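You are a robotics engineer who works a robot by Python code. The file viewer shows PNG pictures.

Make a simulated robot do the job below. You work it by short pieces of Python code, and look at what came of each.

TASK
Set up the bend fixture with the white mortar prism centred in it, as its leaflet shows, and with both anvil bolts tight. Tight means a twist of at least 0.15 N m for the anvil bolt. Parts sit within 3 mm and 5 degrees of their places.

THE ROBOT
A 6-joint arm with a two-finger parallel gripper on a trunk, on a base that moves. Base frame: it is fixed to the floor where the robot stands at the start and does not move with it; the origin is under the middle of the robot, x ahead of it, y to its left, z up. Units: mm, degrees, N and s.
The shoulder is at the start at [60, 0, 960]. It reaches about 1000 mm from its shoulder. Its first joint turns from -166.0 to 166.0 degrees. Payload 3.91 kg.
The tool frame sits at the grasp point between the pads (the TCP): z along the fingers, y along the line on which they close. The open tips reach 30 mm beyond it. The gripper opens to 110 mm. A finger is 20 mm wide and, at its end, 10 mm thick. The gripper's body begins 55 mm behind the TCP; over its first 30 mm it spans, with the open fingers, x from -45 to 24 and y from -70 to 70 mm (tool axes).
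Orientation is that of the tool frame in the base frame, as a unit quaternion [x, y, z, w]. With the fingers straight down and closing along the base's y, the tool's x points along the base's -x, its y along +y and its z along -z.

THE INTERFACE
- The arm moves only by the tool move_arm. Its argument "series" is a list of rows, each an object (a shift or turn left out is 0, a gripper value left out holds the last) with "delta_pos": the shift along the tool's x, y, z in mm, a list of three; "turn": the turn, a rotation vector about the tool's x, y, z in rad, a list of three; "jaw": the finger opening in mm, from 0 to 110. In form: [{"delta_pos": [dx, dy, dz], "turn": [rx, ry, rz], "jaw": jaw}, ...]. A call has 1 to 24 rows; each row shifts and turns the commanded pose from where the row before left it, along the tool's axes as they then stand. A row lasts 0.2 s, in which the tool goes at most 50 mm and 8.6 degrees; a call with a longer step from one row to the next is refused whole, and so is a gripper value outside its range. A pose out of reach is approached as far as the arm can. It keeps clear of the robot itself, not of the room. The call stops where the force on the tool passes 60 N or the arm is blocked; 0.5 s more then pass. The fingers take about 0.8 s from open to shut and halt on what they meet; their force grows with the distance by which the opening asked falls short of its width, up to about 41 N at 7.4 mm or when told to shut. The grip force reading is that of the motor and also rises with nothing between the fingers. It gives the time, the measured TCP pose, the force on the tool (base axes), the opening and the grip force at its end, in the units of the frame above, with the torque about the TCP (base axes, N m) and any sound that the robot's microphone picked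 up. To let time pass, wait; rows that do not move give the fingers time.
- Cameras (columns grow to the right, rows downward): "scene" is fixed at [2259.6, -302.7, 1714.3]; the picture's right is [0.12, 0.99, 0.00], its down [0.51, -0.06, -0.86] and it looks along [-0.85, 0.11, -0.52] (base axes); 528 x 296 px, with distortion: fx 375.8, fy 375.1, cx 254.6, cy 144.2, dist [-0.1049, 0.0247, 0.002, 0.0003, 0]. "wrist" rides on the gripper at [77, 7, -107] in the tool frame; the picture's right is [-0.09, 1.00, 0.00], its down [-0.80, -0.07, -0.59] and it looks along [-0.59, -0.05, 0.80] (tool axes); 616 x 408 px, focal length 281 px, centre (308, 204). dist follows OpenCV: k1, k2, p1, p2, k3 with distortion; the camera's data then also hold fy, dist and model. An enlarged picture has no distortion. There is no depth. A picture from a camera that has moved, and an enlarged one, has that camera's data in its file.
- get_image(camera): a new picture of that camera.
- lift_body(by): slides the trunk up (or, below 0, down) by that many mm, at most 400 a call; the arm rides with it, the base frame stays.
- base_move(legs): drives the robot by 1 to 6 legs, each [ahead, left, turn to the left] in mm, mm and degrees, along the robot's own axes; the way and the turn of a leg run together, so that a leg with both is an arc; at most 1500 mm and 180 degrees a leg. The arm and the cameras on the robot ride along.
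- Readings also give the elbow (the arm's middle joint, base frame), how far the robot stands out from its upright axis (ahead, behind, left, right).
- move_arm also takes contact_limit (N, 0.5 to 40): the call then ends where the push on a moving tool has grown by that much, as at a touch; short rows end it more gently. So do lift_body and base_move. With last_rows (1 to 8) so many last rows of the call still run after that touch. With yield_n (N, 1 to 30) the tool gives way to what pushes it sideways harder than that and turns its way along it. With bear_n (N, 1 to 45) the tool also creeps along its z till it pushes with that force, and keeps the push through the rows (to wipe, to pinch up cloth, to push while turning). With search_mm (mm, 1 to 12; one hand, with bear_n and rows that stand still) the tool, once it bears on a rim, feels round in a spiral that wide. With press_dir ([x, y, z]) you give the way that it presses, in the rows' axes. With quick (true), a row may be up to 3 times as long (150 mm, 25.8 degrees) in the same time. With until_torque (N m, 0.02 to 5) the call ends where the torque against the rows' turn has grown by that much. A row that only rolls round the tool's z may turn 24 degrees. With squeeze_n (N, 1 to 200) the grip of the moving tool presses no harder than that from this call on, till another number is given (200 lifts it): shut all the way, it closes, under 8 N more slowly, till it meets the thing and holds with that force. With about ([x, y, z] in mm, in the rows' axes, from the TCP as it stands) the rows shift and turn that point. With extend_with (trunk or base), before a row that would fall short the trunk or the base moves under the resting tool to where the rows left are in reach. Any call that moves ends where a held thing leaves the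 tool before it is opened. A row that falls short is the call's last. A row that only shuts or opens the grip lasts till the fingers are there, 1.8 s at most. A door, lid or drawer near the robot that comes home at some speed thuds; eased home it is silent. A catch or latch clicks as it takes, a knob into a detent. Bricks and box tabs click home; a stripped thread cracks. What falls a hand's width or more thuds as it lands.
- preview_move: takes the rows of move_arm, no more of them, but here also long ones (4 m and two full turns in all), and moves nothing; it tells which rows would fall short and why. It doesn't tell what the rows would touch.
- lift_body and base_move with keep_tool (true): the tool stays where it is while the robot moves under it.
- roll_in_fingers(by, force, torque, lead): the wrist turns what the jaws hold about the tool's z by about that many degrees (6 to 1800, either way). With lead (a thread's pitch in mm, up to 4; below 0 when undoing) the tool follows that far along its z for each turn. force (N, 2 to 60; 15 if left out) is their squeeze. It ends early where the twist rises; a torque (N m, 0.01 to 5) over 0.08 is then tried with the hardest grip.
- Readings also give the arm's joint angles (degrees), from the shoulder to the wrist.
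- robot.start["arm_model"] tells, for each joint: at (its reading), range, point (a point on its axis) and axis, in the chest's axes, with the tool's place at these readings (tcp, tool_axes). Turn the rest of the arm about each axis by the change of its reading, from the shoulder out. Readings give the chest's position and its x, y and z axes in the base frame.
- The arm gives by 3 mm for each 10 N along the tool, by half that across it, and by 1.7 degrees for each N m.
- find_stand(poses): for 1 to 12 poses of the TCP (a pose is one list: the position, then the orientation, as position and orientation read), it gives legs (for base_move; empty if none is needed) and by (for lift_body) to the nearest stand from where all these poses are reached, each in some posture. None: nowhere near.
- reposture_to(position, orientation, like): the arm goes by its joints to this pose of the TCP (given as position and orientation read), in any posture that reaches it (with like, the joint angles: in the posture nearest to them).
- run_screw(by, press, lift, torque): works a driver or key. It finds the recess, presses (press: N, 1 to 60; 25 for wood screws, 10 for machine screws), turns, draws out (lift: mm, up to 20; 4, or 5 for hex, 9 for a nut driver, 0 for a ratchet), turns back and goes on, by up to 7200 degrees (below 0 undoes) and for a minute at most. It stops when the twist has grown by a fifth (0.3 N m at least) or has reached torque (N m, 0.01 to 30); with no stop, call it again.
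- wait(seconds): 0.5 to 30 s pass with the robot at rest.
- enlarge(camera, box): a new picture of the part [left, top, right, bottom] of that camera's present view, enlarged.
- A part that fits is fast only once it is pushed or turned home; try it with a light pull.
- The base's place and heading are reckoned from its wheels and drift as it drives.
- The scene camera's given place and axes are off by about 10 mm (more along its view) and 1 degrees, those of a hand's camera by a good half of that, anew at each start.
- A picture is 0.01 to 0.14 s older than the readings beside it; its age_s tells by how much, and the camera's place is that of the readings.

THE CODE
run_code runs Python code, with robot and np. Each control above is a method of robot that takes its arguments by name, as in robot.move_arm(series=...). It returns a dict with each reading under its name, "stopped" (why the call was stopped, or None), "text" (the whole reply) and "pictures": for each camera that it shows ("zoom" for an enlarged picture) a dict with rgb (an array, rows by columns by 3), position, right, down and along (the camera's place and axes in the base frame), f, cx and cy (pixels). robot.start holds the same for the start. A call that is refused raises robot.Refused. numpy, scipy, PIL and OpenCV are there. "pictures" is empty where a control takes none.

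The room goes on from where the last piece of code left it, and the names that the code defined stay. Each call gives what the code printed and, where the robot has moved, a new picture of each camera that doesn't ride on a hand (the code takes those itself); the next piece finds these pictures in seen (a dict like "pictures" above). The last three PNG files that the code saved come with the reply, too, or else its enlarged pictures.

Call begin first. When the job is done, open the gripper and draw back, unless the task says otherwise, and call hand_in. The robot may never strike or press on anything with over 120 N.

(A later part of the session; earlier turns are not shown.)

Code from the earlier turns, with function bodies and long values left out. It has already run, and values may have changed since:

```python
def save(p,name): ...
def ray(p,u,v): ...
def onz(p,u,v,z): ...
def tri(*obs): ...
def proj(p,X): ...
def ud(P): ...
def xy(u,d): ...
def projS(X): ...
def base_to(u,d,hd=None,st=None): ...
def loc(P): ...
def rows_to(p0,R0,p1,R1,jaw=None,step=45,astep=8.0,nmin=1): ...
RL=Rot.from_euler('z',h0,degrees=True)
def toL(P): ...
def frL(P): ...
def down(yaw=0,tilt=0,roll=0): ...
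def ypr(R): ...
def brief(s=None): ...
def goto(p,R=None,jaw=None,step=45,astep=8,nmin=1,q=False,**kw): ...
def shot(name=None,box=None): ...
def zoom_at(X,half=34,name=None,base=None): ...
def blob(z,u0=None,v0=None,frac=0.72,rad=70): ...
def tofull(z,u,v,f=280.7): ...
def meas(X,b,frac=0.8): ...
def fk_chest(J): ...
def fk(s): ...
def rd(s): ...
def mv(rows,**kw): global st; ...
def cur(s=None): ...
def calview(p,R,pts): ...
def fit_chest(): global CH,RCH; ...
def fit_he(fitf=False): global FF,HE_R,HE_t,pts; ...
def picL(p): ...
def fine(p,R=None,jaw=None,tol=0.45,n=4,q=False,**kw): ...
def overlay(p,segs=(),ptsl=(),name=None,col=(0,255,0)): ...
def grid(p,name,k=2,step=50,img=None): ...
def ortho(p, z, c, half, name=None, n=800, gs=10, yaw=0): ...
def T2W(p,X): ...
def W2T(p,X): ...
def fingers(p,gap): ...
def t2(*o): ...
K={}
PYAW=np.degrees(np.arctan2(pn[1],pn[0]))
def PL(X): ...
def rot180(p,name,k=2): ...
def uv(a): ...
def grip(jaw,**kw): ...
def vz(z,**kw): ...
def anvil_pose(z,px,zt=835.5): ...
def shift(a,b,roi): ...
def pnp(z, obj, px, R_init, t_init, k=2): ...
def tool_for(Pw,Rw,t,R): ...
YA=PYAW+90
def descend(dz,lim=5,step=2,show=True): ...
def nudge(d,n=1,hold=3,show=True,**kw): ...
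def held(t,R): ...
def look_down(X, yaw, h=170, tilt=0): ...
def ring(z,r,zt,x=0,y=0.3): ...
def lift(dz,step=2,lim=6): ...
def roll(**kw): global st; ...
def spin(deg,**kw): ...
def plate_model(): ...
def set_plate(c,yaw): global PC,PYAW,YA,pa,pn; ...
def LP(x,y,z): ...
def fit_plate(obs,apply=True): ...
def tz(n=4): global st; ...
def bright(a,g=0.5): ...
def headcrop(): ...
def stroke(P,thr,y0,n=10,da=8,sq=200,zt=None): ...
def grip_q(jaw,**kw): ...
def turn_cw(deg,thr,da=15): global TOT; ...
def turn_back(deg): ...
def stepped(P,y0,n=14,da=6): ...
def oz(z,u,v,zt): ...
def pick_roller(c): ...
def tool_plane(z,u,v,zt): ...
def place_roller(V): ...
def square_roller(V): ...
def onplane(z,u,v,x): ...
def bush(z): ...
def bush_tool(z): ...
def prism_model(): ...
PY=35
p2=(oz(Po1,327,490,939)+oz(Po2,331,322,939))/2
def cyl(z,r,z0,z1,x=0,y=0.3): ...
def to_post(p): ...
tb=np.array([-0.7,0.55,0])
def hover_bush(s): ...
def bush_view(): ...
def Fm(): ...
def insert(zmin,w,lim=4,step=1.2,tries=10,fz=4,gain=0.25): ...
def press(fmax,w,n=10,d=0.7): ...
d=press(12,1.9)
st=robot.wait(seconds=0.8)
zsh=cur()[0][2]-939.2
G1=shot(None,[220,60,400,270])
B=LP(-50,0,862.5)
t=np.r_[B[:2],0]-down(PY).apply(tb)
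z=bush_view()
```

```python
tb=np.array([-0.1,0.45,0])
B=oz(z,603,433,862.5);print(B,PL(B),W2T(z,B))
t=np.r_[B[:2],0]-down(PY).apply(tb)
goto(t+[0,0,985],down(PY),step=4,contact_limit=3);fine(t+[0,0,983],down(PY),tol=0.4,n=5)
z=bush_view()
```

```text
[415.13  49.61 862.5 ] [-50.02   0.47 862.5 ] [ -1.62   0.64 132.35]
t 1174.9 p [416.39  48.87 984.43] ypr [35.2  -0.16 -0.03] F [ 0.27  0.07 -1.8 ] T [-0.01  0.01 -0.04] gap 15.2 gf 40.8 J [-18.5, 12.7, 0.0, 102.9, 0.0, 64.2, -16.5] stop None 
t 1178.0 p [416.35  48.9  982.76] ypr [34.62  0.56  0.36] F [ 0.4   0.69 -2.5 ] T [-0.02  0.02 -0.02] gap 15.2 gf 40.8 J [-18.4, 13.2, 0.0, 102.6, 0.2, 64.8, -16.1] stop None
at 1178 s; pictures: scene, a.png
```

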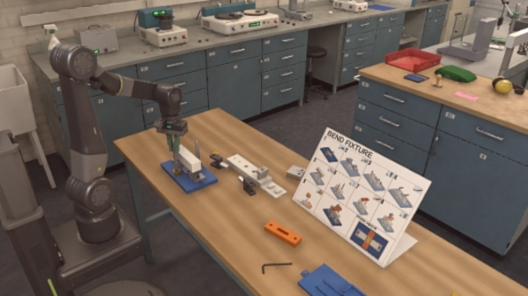

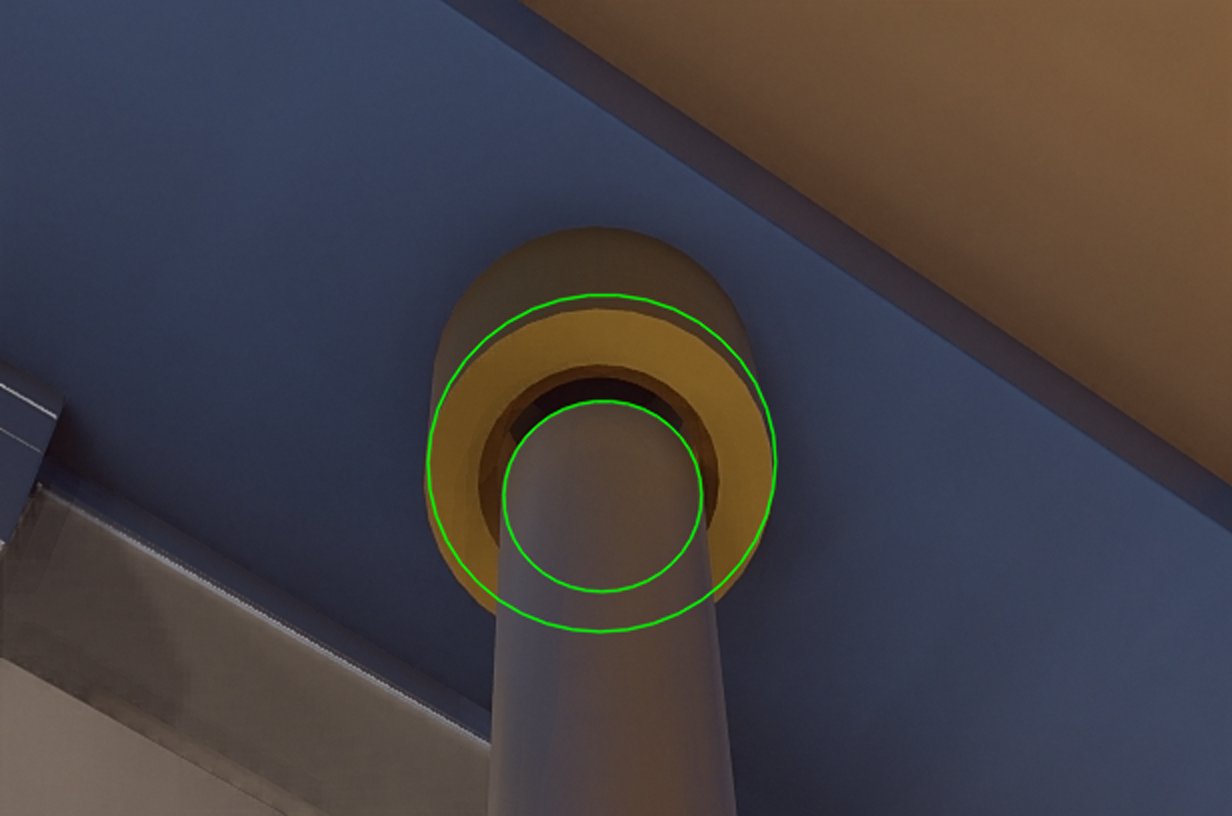

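```python
p0,Rc=cur();mv(rows_to(p0,Rc,p0,down(PY))+[{}]);brief()
z=bush_view()
```

```text
t 1178.8 p [415.67  49.27 982.76] ypr [35.2  -0.07 -0.  ] F [ 0.03  0.45 -1.8 ] T [-0.01 -0.01  0.  ] gap 15.2 gf 40.6 J [-18.6, 12.8, 0.0, 103.1, 0.0, 64.0, -16.4] stop None
at 1179 s; pictures: scene, a.png
```

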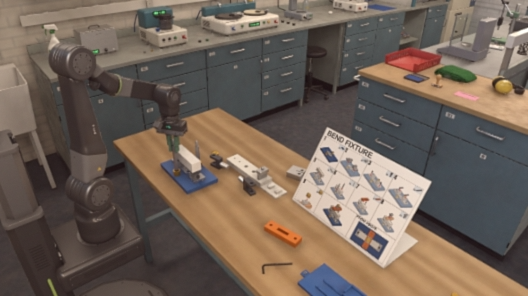

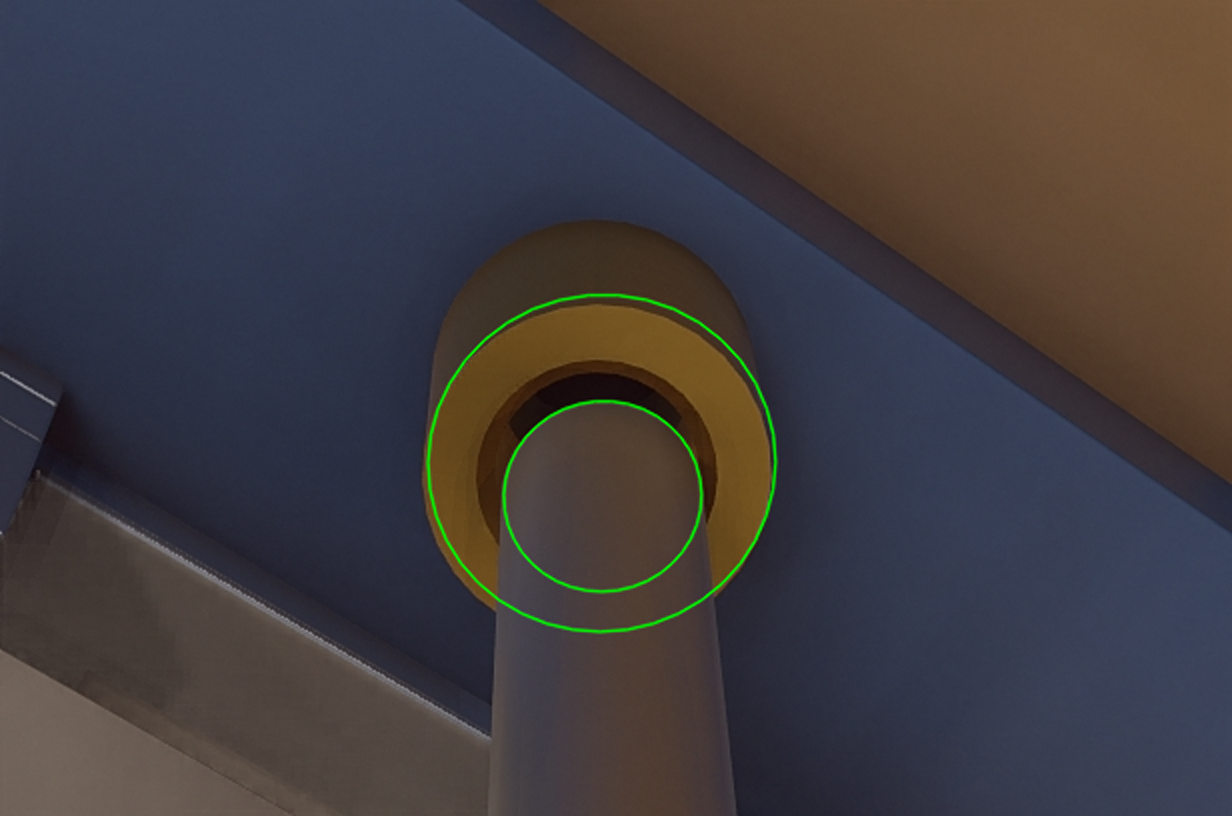

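```python
mv([{'delta_pos':[-0.7,-0.35,0]},{}])
insert(935,1.9,tries=4)
if cur()[0][2]<946:
    d=press(12,1.9,n=12);z=shot(None,[220,60,400,270]);print(shift(G1,z,(270,270,370,400)))
    nudge([0,0,d*0.7])
z=shot(None,[220,60,400,270]);grid(z,'a.png')
```

```text
0 [415.47  49.53 953.47] [-1.36 -0.81 -1.2 ] [-0.1   0.11 -0.01] 
   gave way [-0.34 -0.2   0.  ] [-1.07 -1.07 -1.57]
STOPPED: stopped in row 12: the force on the tool changed by as much as was asked; the commanded pose now lies on the row's line, as far along as the tool got
1 [415.19  49.46 943.76] [-0.04 -0.43 -2.09] [0.02 0.03 0.01] touch
STOPPED: stopped in row 4: the force on the tool changed by as much as was asked; the commanded pose now lies on the row's line, as far along as the tool got
2 [415.24  49.14 943.47] [-0.09  1.01 -1.97] [ 0.04  0.01 -0.01] touch
   gave way [-0.02  0.25  0.  ] [ 0.44 -0.89  0.95]
STOPPED: stopped in row 2: the force on the tool changed by as much as was asked; the commanded pose now lies on the row's line, as far along as the tool got
3 [415.85  49.36 944.15] [-0.18  0.14 -1.85] [-0.03 -0.01  0.  ] touch
[415.24  49.14 943.47] [-0.35  0.79  0.71] []
[415.39  48.88 943.57] [-0.04  0.55  1.24] []
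[415.67  49.61 943.44] [-0.67 -0.07  3.62] []
[415.67  49.61 943.44] [-0.07 -0.17  3.86] []
[415.82  49.35 943.54] [-1.3  -0.08  8.97] []
[415.82  49.35 943.54] [-1.24 -0.2   8.48] []
[415.82  49.35 943.54] [-1.39 -0.24 11.47] []
(0, 0, 0.8)
t 1201.7 p [415.49  49.23 943.53] ypr [35.11 -0.21 -0.22] F [-1.02 -0.29  1.09] T [ 0.    0.   -0.01] gap 15.2 gf 41.0 J [-18.7, 16.3, 0.0, 106.7, -0.2, 56.7, -16.1] stop None
at 1202 s; pictures: scene, a.png
```

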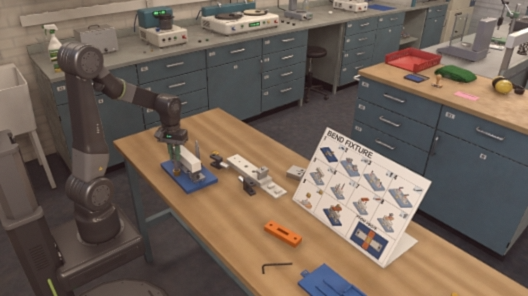

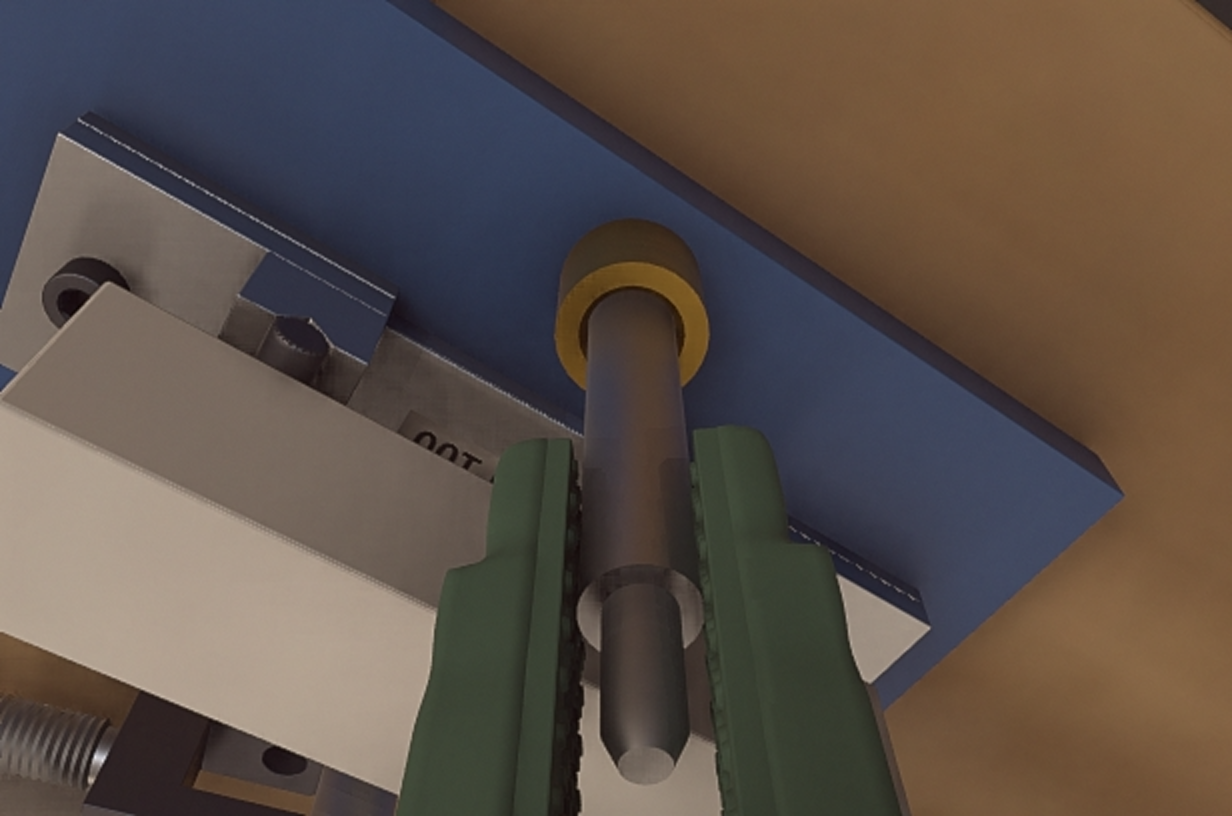

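```python
grip(22);grip(26);lift(65,5,4);vz(1030)
goto([465,47,1025],down(YA),jaw=110);fine([465,47,1020],down(YA));T1=shot(None,[170,50,450,236]);grid(T1,'a.png')
goto([465,47,1020],down(PYAW));fine([465,47,1020],down(PYAW));T2=shot(None,[160,40,460,240]);grid(T2,'b.png')
```

```text
t 1202.9 p [416.02  50.06 942.32] ypr [35.21 -0.21 -0.22] F [-0.53 -0.27  0.7 ] T [ 0.01 -0.02 -0.01] gap 22.5 gf 0.0 J [-18.8, 16.5, 0.0, 106.7, -0.2, 56.5, -16.1] stop None 
t 1203.7 p [416.1   50.09 943.41] ypr [35.21 -0.21 -0.22] F [0.11 0.43 0.11] T [ 0.02  0.01 -0.02] gap 26.3 gf 0.1 J [-18.8, 16.4, 0.0, 106.6, -0.2, 56.7, -16.1] stop None 
t 1206.7 p [ 414.4    49.41 1007.11] ypr [35.18 -0.3  -0.27] F [ 0.19  0.12 -0.1 ] T [ 0.02 -0.02 -0.03] gap 26.3 gf 0.1 J [-18.8, 10.6, 0.0, 101.1, -0.2, 67.9, -16.1] stop None 
t 1207.4 p [ 414.13   49.93 1029.66] ypr [35.16 -0.21 -0.24] F [ 0.04 -0.14 -0.6 ] T [ 0.02  0.03 -0.01] gap 26.3 gf 0.0 J [-18.9, 9.1, 0.0, 98.7, -0.2, 71.9, -16.0] stop None 
t 1209.1 p [ 466.23   47.42 1024.59] ypr [87.44 -0.09  0.38] F [-0.28 -0.88  0.2 ] T [ 0.02 -0.03  0.01] gap 109.9 gf 0.0 J [-15.9, 16.3, 0.0, 91.3, 0.2, 72.7, -71.4] stop None 
t 1211.4 p [ 465.54   47.96 1020.55] ypr [87.2   0.13  0.42] F [ 0.33 -0.43  0.1 ] T [-0.05 -0.02  0.  ] gap 109.9 gf 0.1 J [-16.1, 16.5, 0.0, 91.8, 0.0, 72.1, -70.9] stop None 
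t 1214.1 p [ 464.61   46.53 1019.69] ypr [-2.23 -0.03  0.12] F [-0.02  0.36  0.2 ] T [ 0.   -0.01  0.03] gap 109.9 gf 0.0 J [-15.9, 16.2, 0.0, 92.3, 0.1, 71.4, 18.3] stop None 
t 1216.3 p [ 465.97   46.93 1020.  ] ypr [-2.53  0.07  0.09] F [-0.32 -0.74  0.6 ] T [ 0.01 -0.01 -0.01] gap 109.9 gf 0.0 J [-15.9, 16.4, 0.0, 92.0, 0.1, 71.6, 18.6] stop None
at 1216 s; pictures: scene, a.png, b.png
```

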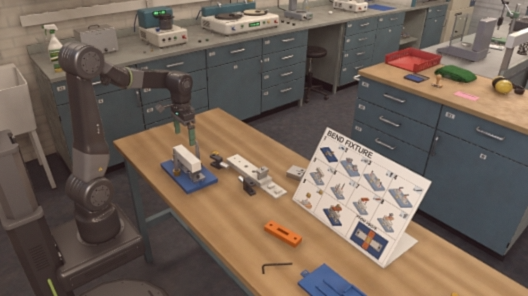

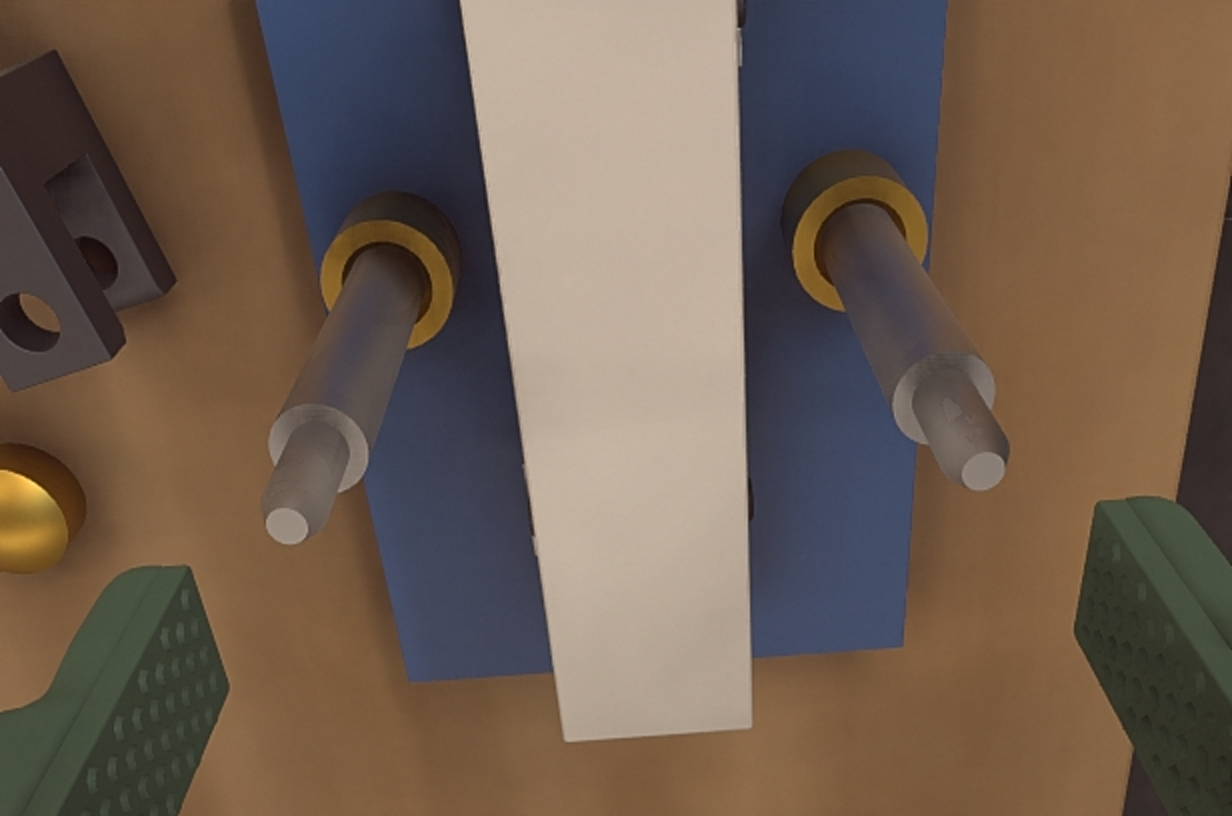

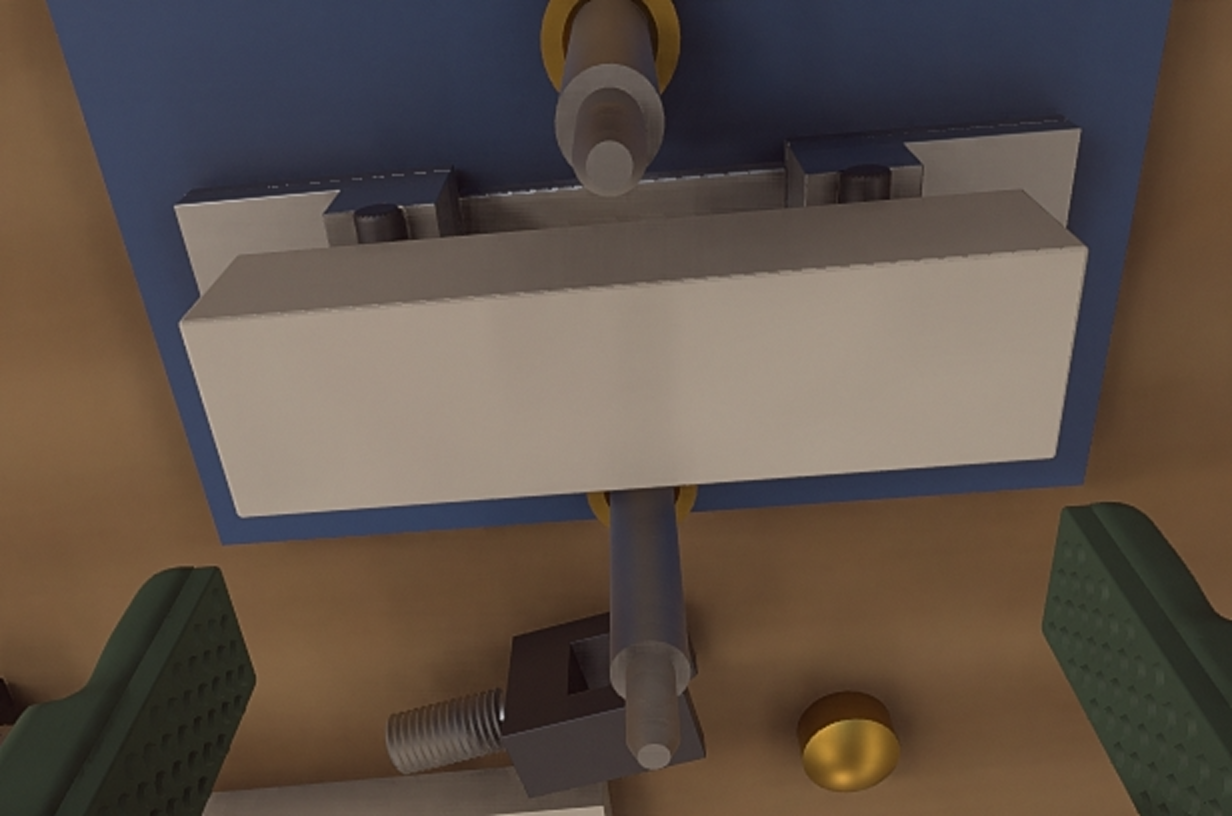

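```python
tf,e=t2((T1,287,526),(T2,654,756));print(tf,PL(tf),e)
tn,e=t2((T1,983,471),(T2,609,167));print(tn,PL(tn),e)
print(PL(t2((T1,318,449),(T2,650,672))[0]),PL(t2((T1,944,399),(T2,610,122))[0]))
print([PL(oz(T2,u,v,923.5)) for u,v in((180,323),(1088,248),(239,517),(1056,457))])
oc=(K['oh1']+K['oh2'])/2+[0,2,0]
goto([480,-200,1030],down(-40),jaw=60);goto([oc[0],oc[1],990],down(-80));goto([oc[0],oc[1],925],down(-80),step=15,contact_limit=4);fine([oc[0],oc[1],920],down(-80))
Ob=shot(None,[160,10,460,280]);grid(Ob,'a.png')
```

```text
[515.93  45.   966.43] [ 50.89   0.06 966.43] [0.13, 0.13]
[415.73  49.46 966.72] [-49.42   0.35 966.72] [0.27, 0.27]
[ 51.09   0.08 940.77] [-49.73   0.59 941.11]
[array([-20.1 , -78.55, 923.5 ]), array([-19.67,  80.  , 923.5 ]), array([ 19.  , -78.86, 923.5 ]), array([ 19.46,  80.22, 923.5 ])]
t 1218.7 p [ 479.55 -197.03 1026.79] ypr [-39.73  -0.29   0.22] F [-0.43 -0.33  1.7 ] T [-0.   -0.04  0.01] gap 59.7 gf 0.1 J [17.3, 22.6, 0.0, 82.8, 0.1, 74.2, 22.6] stop None 
t 1220.5 p [ 522.69 -458.92  991.58] ypr [-80.11   0.24  -0.09] F [ 0.36  0.02 -0.4 ] T [-0.03 -0.01  0.02] gap 59.7 gf 0.0 J [39.4, 48.9, 0.0, 46.4, 0.1, 84.9, 40.9] stop None 
t 1224.3 p [ 521.55 -458.8   929.4 ] ypr [-80.    -0.54  -0.07] F [-0.04  0.14  0.5 ] T [ 0.05 -0.02  0.  ] gap 59.7 gf 0.0 J [39.3, 51.2, 0.0, 52.5, -0.4, 75.9, 41.0] stop None 
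t 1226.1 p [ 522.42 -458.72  919.81] ypr [-80.03  -0.07   0.17] F [-0.54  0.66  0.8 ] T [0.01 0.04 0.  ] gap 59.7 gf 0.1 J [39.4, 51.9, 0.0, 52.7, 0.1, 75.2, 40.8] stop None
at 1226 s; pictures: scene, a.png
```

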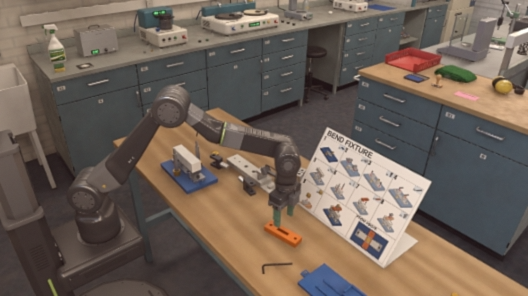

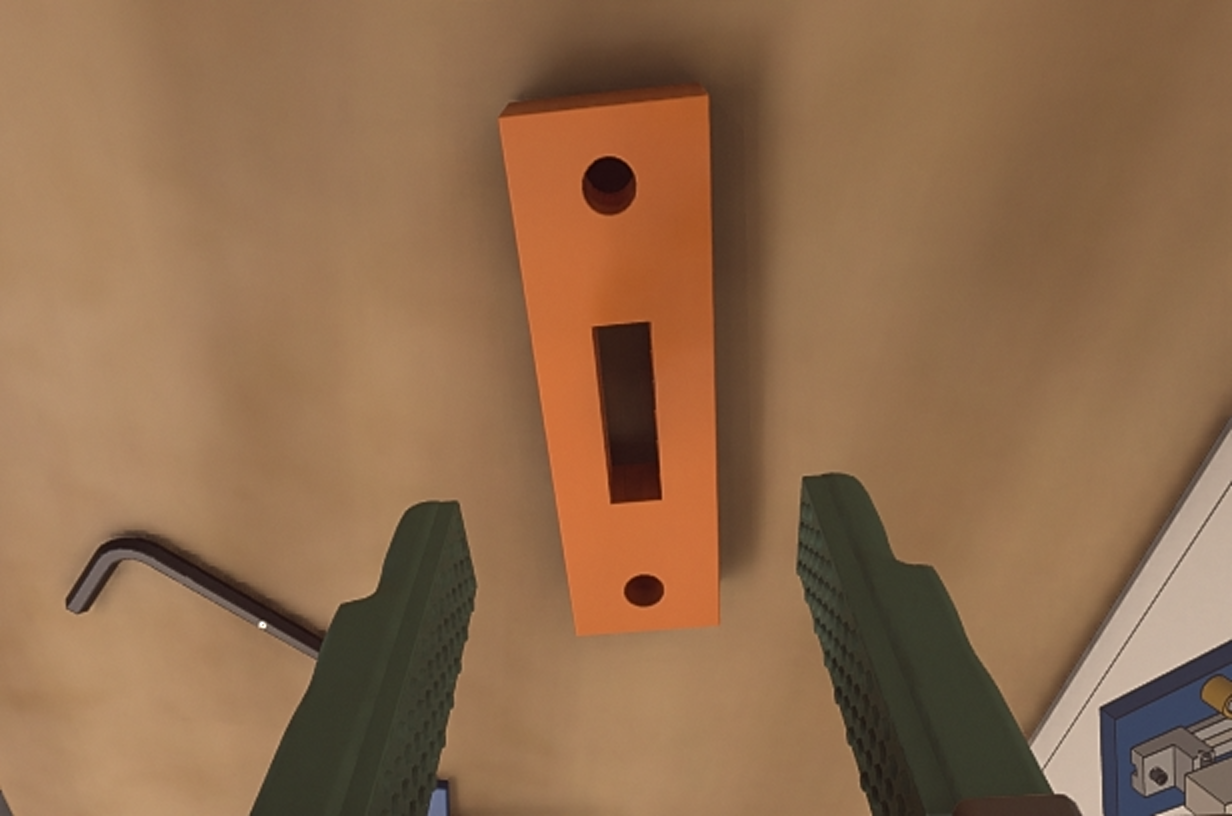

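```python
print(brief())
for nm,(u,v) in dict(nh=(609,185),fh=(644,591),c1=(499,118),c2=(709,95),c3=(576,635),c4=(719,625),s1=(592,326),s2=(651,321),s3=(611,503),s4=(662,499)).items():
    print(nm,np.round(oz(Ob,u,v,842),1))
grid(Ob,'a.png')
```

```text
t 1226.1 p [ 522.42 -458.72  919.81] ypr [-80.03  -0.07   0.17] F [-0.54  0.66  0.8 ] T [0.01 0.04 0.  ] gap 59.7 gf 0.1 J [39.4, 51.9, 0.0, 52.7, 0.1, 75.2, 40.8] stop None 
None
nh [ 513.9 -409.5  842. ]
fh [ 532.2 -508.1  842. ]
c1 [ 492.2 -399.8  842. ]
c2 [ 531.1 -392.5  842. ]
c3 [ 515.2 -525.   842. ]
c4 [ 554.1 -517.8  842. ]
s1 [ 512.8 -437.9  842. ]
s2 [ 525.4 -435.6  842. ]
s3 [ 521.  -481.8  842. ]
s4 [ 533.4 -479.5  842. ]
at 1226 s; pictures: a.png
```

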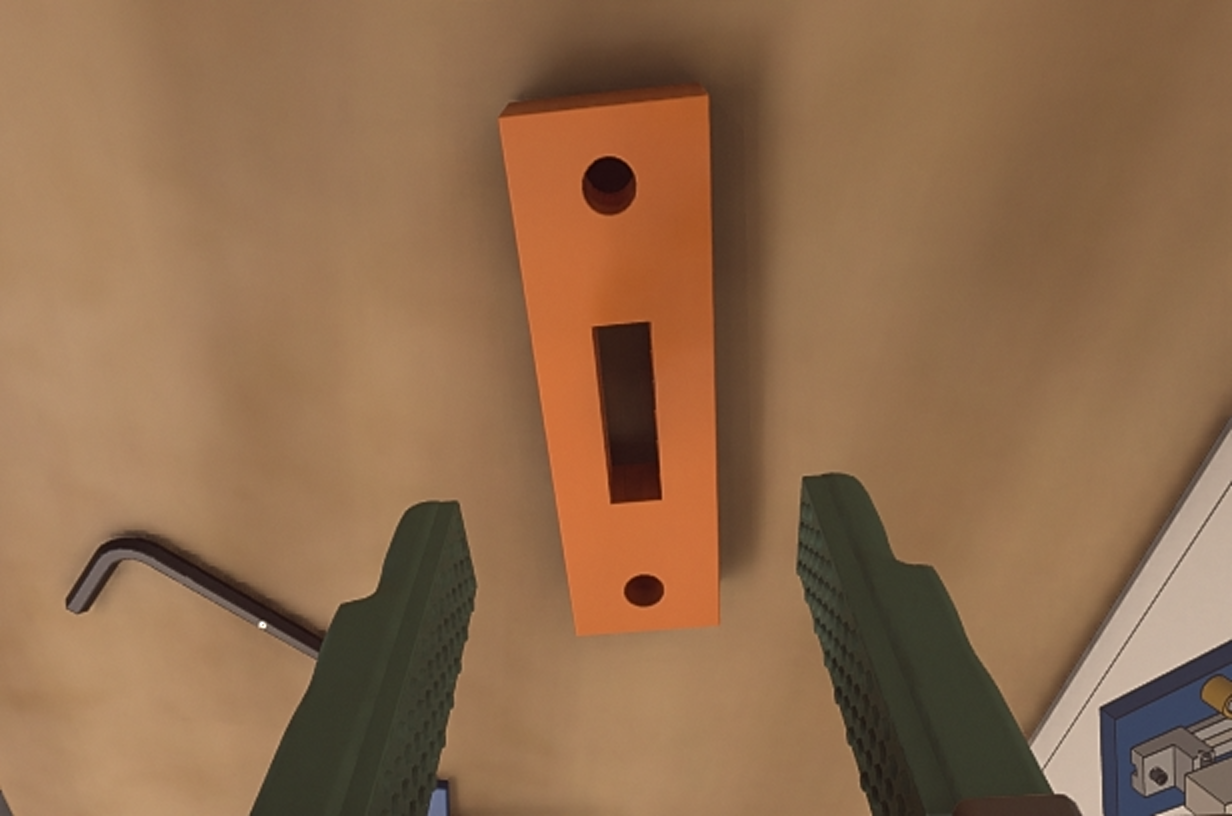

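```python
Rb=down(-79.5)
goto(np.array([523.1,-458.8,885.]),Rb,jaw=60,step=20)
fine(np.array([523.1,-458.8,880.]),Rb)
descend(23.5,lim=6,step=3)
brief()
Oc=shot(); grid(Oc,'a.png')
```

```text
t 1227.0 p [ 524.26 -458.79  884.71] ypr [-79.53   0.01   0.1 ] F [-0.17  0.1   0.9 ] T [ 0.02 -0.01  0.  ] gap 59.7 gf 0.2 J [39.3, 54.2, 0.0, 54.3, 0.1, 71.4, 40.4] stop None 
t 1228.9 p [ 523.94 -458.53  880.76] ypr [-79.53   0.01   0.1 ] F [-0.21  0.24 -0.3 ] T [-0.01 -0.04 -0.01] gap 59.7 gf 0.1 J [39.3, 54.4, 0.0, 54.6, 0.1, 70.9, 40.4] stop None 
t 1230.9 p [ 522.9  -460.6   856.03] ypr [-79.64  -0.07   0.16] F [-0.08 -0.53 -0.3 ] T [0.   0.   0.01] gap 59.7 gf 0.0 J [39.5, 56.1, 0.0, 55.6, 0.1, 68.1, 40.3] stop None 
t 1230.9 p [ 522.9  -460.6   856.03] ypr [-79.64  -0.07   0.16] F [-0.08 -0.53 -0.3 ] T [0.   0.   0.01] gap 59.7 gf 0.0 J [39.5, 56.1, 0.0, 55.6, 0.1, 68.1, 40.3] stop None
at 1231 s; pictures: scene, a.png
```

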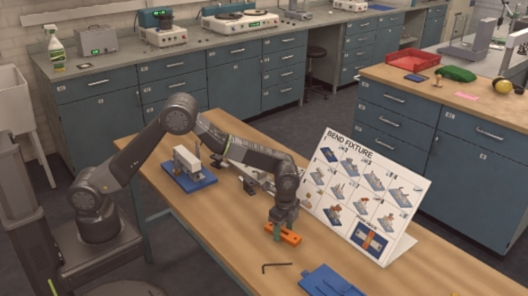

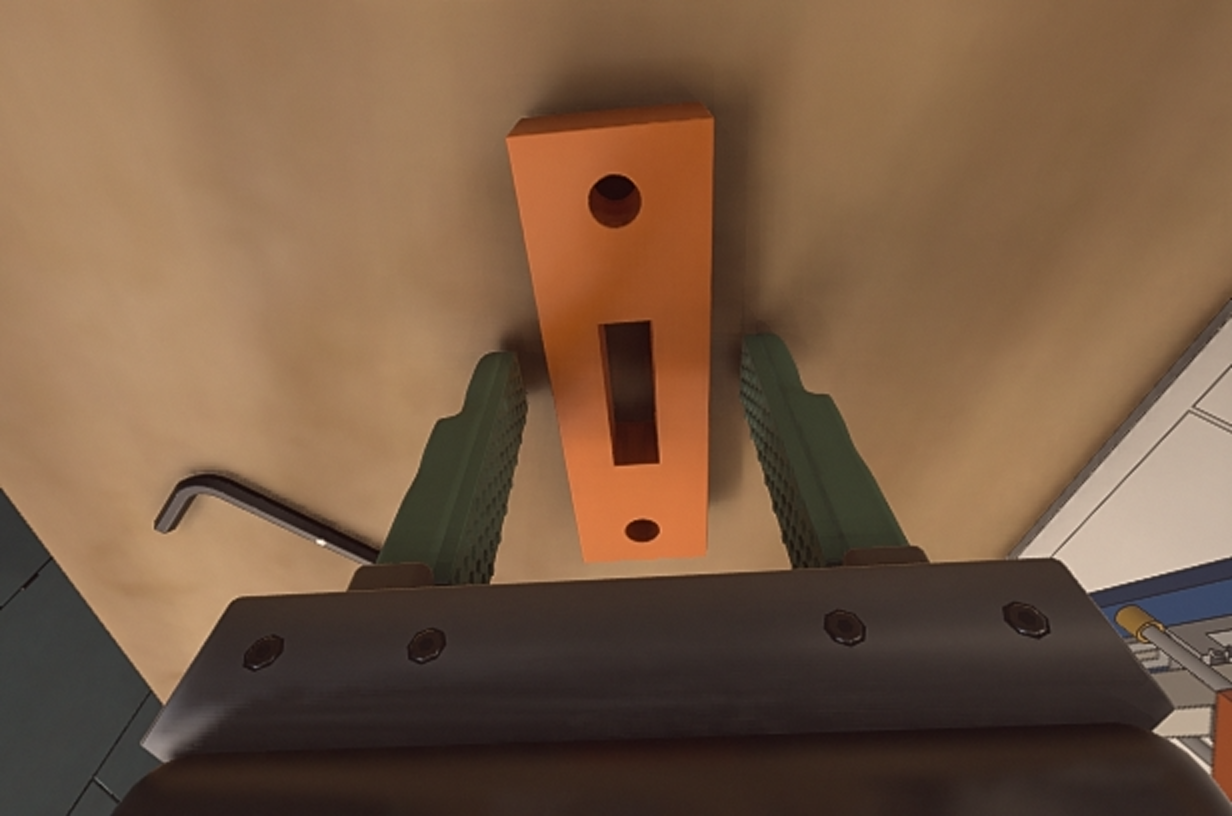

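```python
print(t2((Ob,609,185),(Oc,614.5,200.5)), t2((Ob,644,591),(Oc,642,530)))
a=oz(Oc,614.5,200.5,842); b=oz(Oc,642,530,842); print(a,b,(a+b)/2,np.linalg.norm(a-b),np.degrees(np.arctan2(*(b-a)[[1,0]])))
print(cur()[0])
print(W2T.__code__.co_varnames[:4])
```

```text
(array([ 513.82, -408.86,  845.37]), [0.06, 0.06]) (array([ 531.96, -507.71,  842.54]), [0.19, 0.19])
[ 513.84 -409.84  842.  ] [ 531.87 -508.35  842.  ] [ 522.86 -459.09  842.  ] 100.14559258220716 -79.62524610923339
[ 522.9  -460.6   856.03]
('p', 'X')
at 1231 s; pictures: none, as the robot has not moved
```

```python
fine(np.array([522.8,-459.0,856.]),down(-79.6),n=3)
grip(0,squeeze_n=200)
st=robot.wait(seconds=1); brief()
lift(12,step=2,lim=10)
st=robot.wait(seconds=1); brief()
Od=shot(); grid(Od,'a.png')
```

```text
t 1232.4 p [ 522.17 -458.55  856.08] ypr [-79.54   0.01   0.1 ] F [ 0.24  0.21 -0.8 ] T [ 0.02 -0.04  0.03] gap 59.7 gf 0.1 J [39.4, 55.9, 0.0, 56.0, 0.1, 68.0, 40.3] stop None 
t 1233.6 p [ 522.76 -459.03  856.61] ypr [-79.64   0.08   0.03] F [-0.21  0.43  0.14] T [0.05 0.06 0.03] gap 39.9 gf 41.0 J [39.4, 56.0, 0.0, 55.7, 0.1, 68.3, 40.4] stop None 
t 1234.6 p [ 522.76 -459.03  856.61] ypr [-79.64   0.08   0.03] F [-0.16  0.27  1.02] T [0.09 0.01 0.03] gap 39.9 gf 40.9 J [39.4, 56.0, 0.0, 55.7, 0.1, 68.3, 40.4] stop None 
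t 1236.3 p [ 522.59 -458.45  868.84] ypr [-79.57   0.14   0.11] F [-0.56  1.02 -6.8 ] T [0.03 0.03 0.  ] gap 39.9 gf 41.1 J [39.4, 55.1, 0.0, 55.3, 0.2, 69.6, 40.3] stop None 
t 1237.3 p [ 521.79 -459.25  868.84] ypr [-79.57   0.14   0.11] F [ 0.14 -0.22 -6.74] T [ 0.03 -0.01  0.04] gap 39.9 gf 41.0 J [39.5, 55.1, 0.0, 55.3, 0.2, 69.6, 40.2] stop None
at 1237 s; pictures: scene, a.png
```

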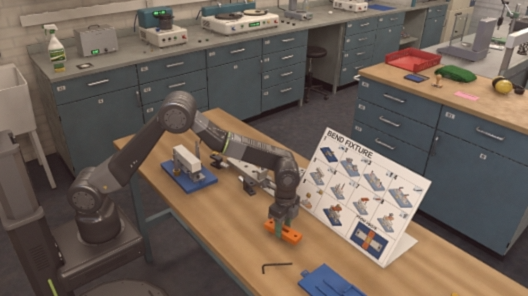

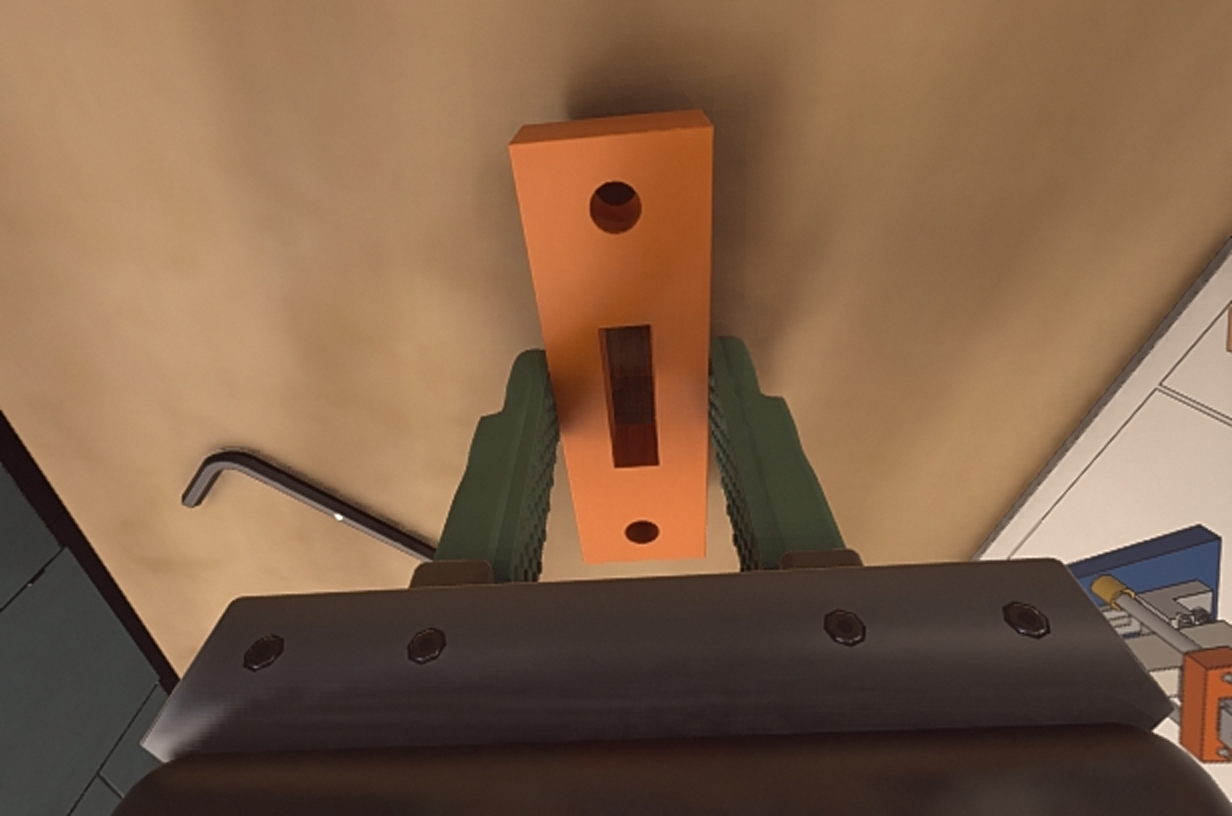

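```python
zt=14.6
hn=tool_plane(Od,615,207,zt); hf=tool_plane(Od,642,531.5,zt); print(hn,hf,np.linalg.norm(hn-hf),(hn+hf)/2)
print([np.round(tool_plane(Od,u,v,zt),1) for u,v in [(510,145),(713,126),(584,563),(705,556)]])
vz(1050,step=12)
Rp=down(-2.55)
goto(np.array([480,-150,1050.]),Rp,step=20,astep=5)
goto(np.array([465.8,47.2,1050.]),Rp,step=20,astep=5)
st=robot.wait(seconds=0.5); brief()
Oe=shot(); grid(Oe,'a.png')
```

```text
[50.08  0.15 14.6 ] [-49.83   0.15  14.6 ] 99.91436559666593 [ 0.12  0.15 14.6 ]
[array([ 63.6, -19.2,  14.6]), array([63.7, 20.1, 14.6]), array([-63.7, -19.7,  14.6]), array([-63.2,  19.9,  14.6])]
t 1241.0 p [ 523.54 -457.69 1048.89] ypr [-79.49   0.15   0.11] F [ 0.03  0.45 -6.7 ] T [-0.02  0.02  0.01] gap 39.9 gf 41.2 J [39.3, 47.3, 0.0, 40.1, 0.2, 92.6, 40.4] stop None 
t 1244.8 p [ 479.74 -150.8  1051.02] ypr [-2.82  0.2  -0.37] F [-0.57  0.22 -6.8 ] T [-0.   -0.02  0.  ] gap 39.9 gf 40.7 J [11.3, 19.4, 0.0, 83.0, -0.4, 77.7, -8.2] stop None 
t 1247.9 p [ 465.54   43.55 1047.57] ypr [-2.3  -0.06  0.03] F [ 0.89 -0.06 -6.5 ] T [ 0.03 -0.02 -0.04] gap 39.9 gf 40.8 J [-15.5, 14.7, 0.0, 89.3, 0.0, 75.9, 18.0] stop None 
t 1248.4 p [ 466.01   43.32 1047.68] ypr [-2.28 -0.18 -0.03] F [ 0.06  0.48 -6.87] T [-0.01 -0.01 -0.02] gap 39.9 gf 41.2 J [-15.5, 14.7, 0.0, 89.3, -0.1, 75.8, 18.0] stop None
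at 1248 s; pictures: scene, a.png
```

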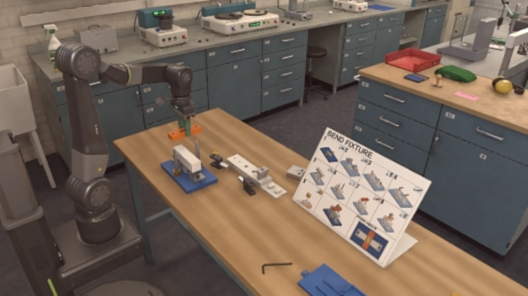

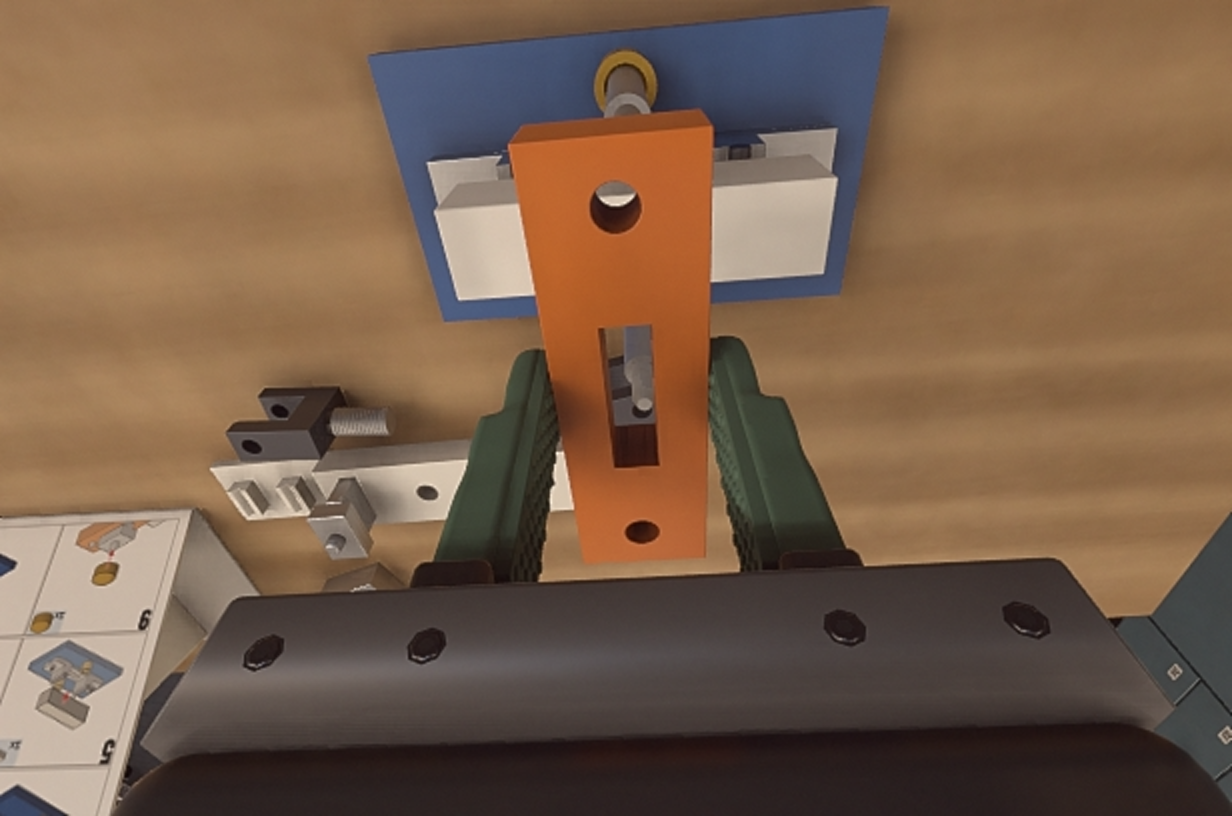

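```python
print('far tip',oz(Oe,644,404,966.5),tf,tn)
print('near bushing',oz(Oe,626,82,862.5))
mid=(np.array(tf[:2])+np.array(tn[:2]))/2
yawp=np.degrees(np.arctan2(tf[1]-tn[1],tf[0]-tn[0])); print(mid,yawp)
Rp=down(yawp)
fine(np.array([mid[0],mid[1],1025.]),Rp)
Of=shot(); grid(Of,'a.png')
Zf=shot(box=[240,20,400,230]); grid(Zf,'b.png')
```

```text
far tip [515.66  44.49 966.5 ] [515.93  45.   966.43] [415.73  49.46 966.72]
near bushing [413.23  49.72 862.5 ]
[465.83  47.23] -2.5509677522809087
t 1250.5 p [ 466.     47.3  1025.05] ypr [-2.4   0.04  0.  ] F [ 0.14  0.04 -6.7 ] T [ 0.01 -0.01  0.  ] gap 39.9 gf 40.5 J [-16.0, 16.1, 0.0, 91.5, 0.0, 72.4, 18.6] stop None
at 1251 s; pictures: scene, a.png, b.png
```

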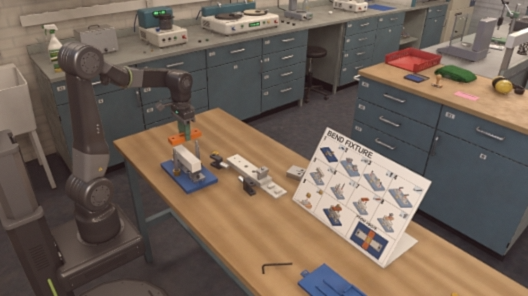

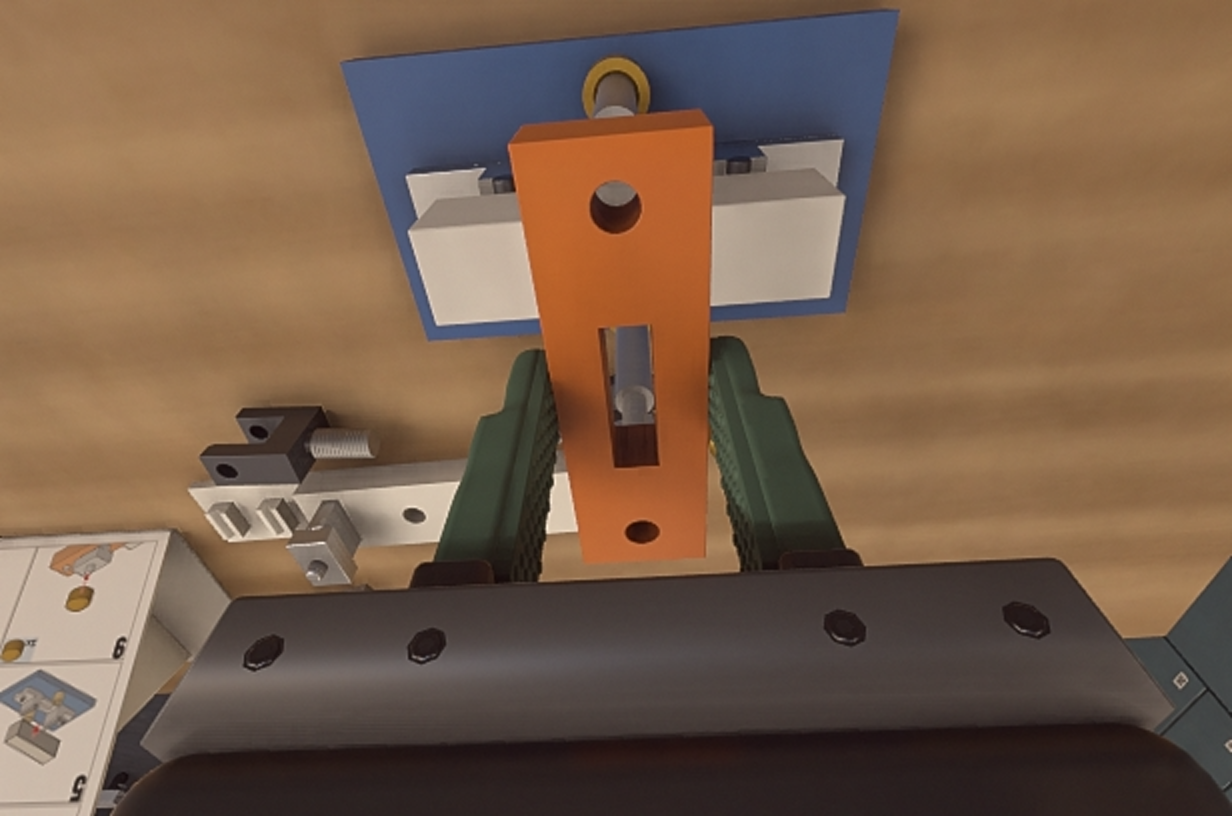

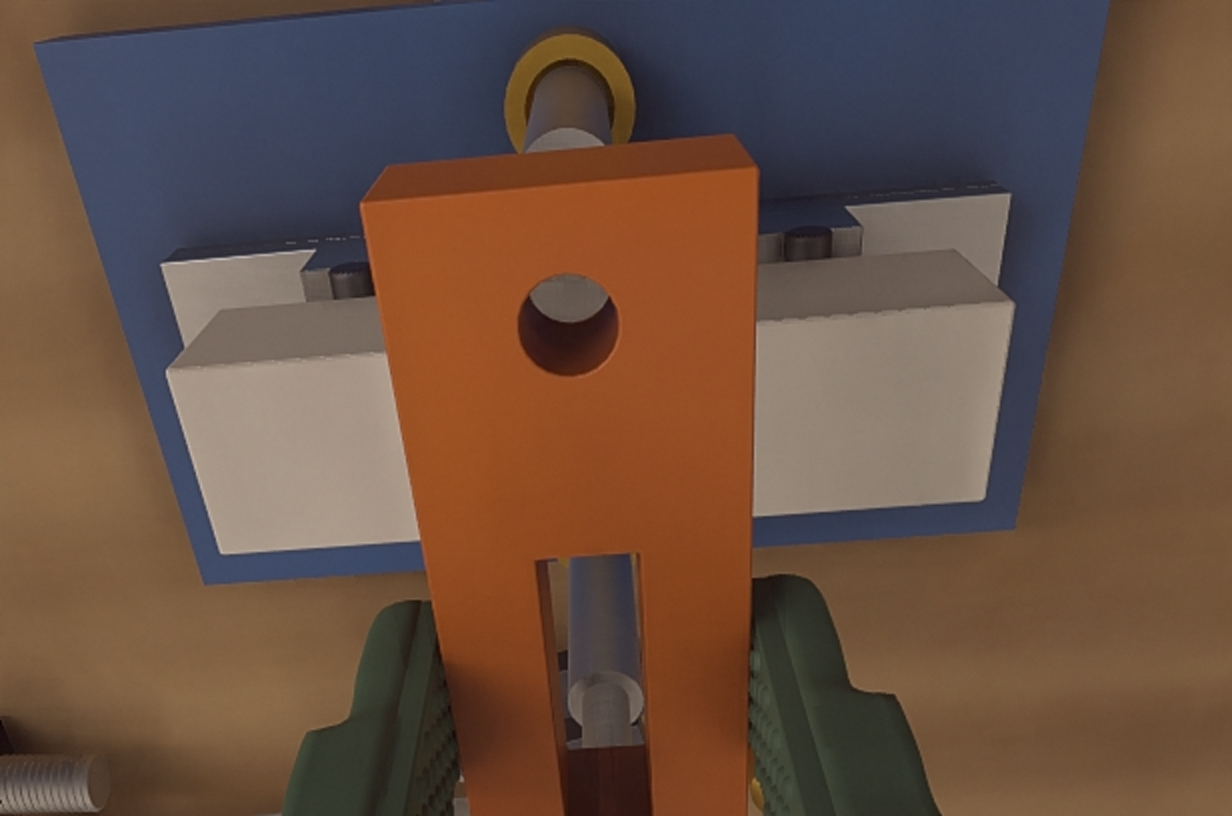

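```python
print('far shoulder',oz(Zf,605,701,941), 'near bushing', oz(Zf,570,104,862.5))
fine(np.array([mid[0],mid[1],1004.5]),Rp,contact_limit=5)
Zg=shot(box=[240,20,400,230]); 
def circ(c,r,n=24): 
    a=np.linspace(0,2*np.pi,n+1); P=[np.array([c[0]+r*np.cos(t),c[1]+r*np.sin(t),c[2]]) for t in a]; return [(P[i],P[i+1]) for i in range(n)]
grid(Zg,'b.png')
print(W2T(Zg,np.array(tn)),W2T(Zg,np.array(tf)))
```

```text
far shoulder [515.32  44.63 941.  ] near bushing [413.81  49.61 862.5 ]
Traceback (most recent call last):
  File "code123", line 2, in <module>
    fine(np.array([mid[0],mid[1],1004.5]),Rp,contact_limit=5)
    ~~~~^^^^^^^^^^^^^^^^^^^^^^^^^^^^^^^^^^^^^^^^^^^^^^^^^^^^^
  File "code21", line 9, in fine
    rows=rows_to(p0,Rc,p0+(p-p0)*g,R if (a>0.2) else Rc,jaw,**kw)+[{}]
         ~~~~~~~^^^^^^^^^^^^^^^^^^^^^^^^^^^^^^^^^^^^^^^^^^^^^^^^^
TypeError: rows_to() got an unexpected keyword argument 'contact_limit'
at 1251 s; pictures: none, as the robot has not moved
```

```python
goto(np.array([mid[0],mid[1]-0.2,1008.]),Rp,step=4,contact_limit=6)
fine(np.array([mid[0]-0.2,mid[1]-0.2,1004.5]),Rp)
Zg=shot(box=[240,20,400,230]); 
grid(Zg,'b.png')
print(W2T(Zg,np.array(tn)),W2T(Zg,np.array(tf)))
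```

```text
t 1252.0 p [ 465.57   47.18 1009.72] ypr [-2.4   0.04  0.  ] F [ 0.04 -0.72 -6.7 ] T [ 0.   -0.01  0.02] gap 39.9 gf 41.2 J [-16.0, 17.0, 0.0, 93.1, 0.0, 69.9, 18.6] stop None 
t 1254.8 p [ 465.64   47.93 1004.84] ypr [-2.4  -0.06  0.03] F [ 0.33 -0.43 -7.1 ] T [-0.01  0.01 -0.01] gap 39.9 gf 41.0 J [-16.1, 17.3, 0.0, 93.6, 0.0, 69.0, 18.7] stop None 
[49.98 -0.59 38.07] [-50.33  -0.85  38.47]
at 1255 s; pictures: scene, b.png
```

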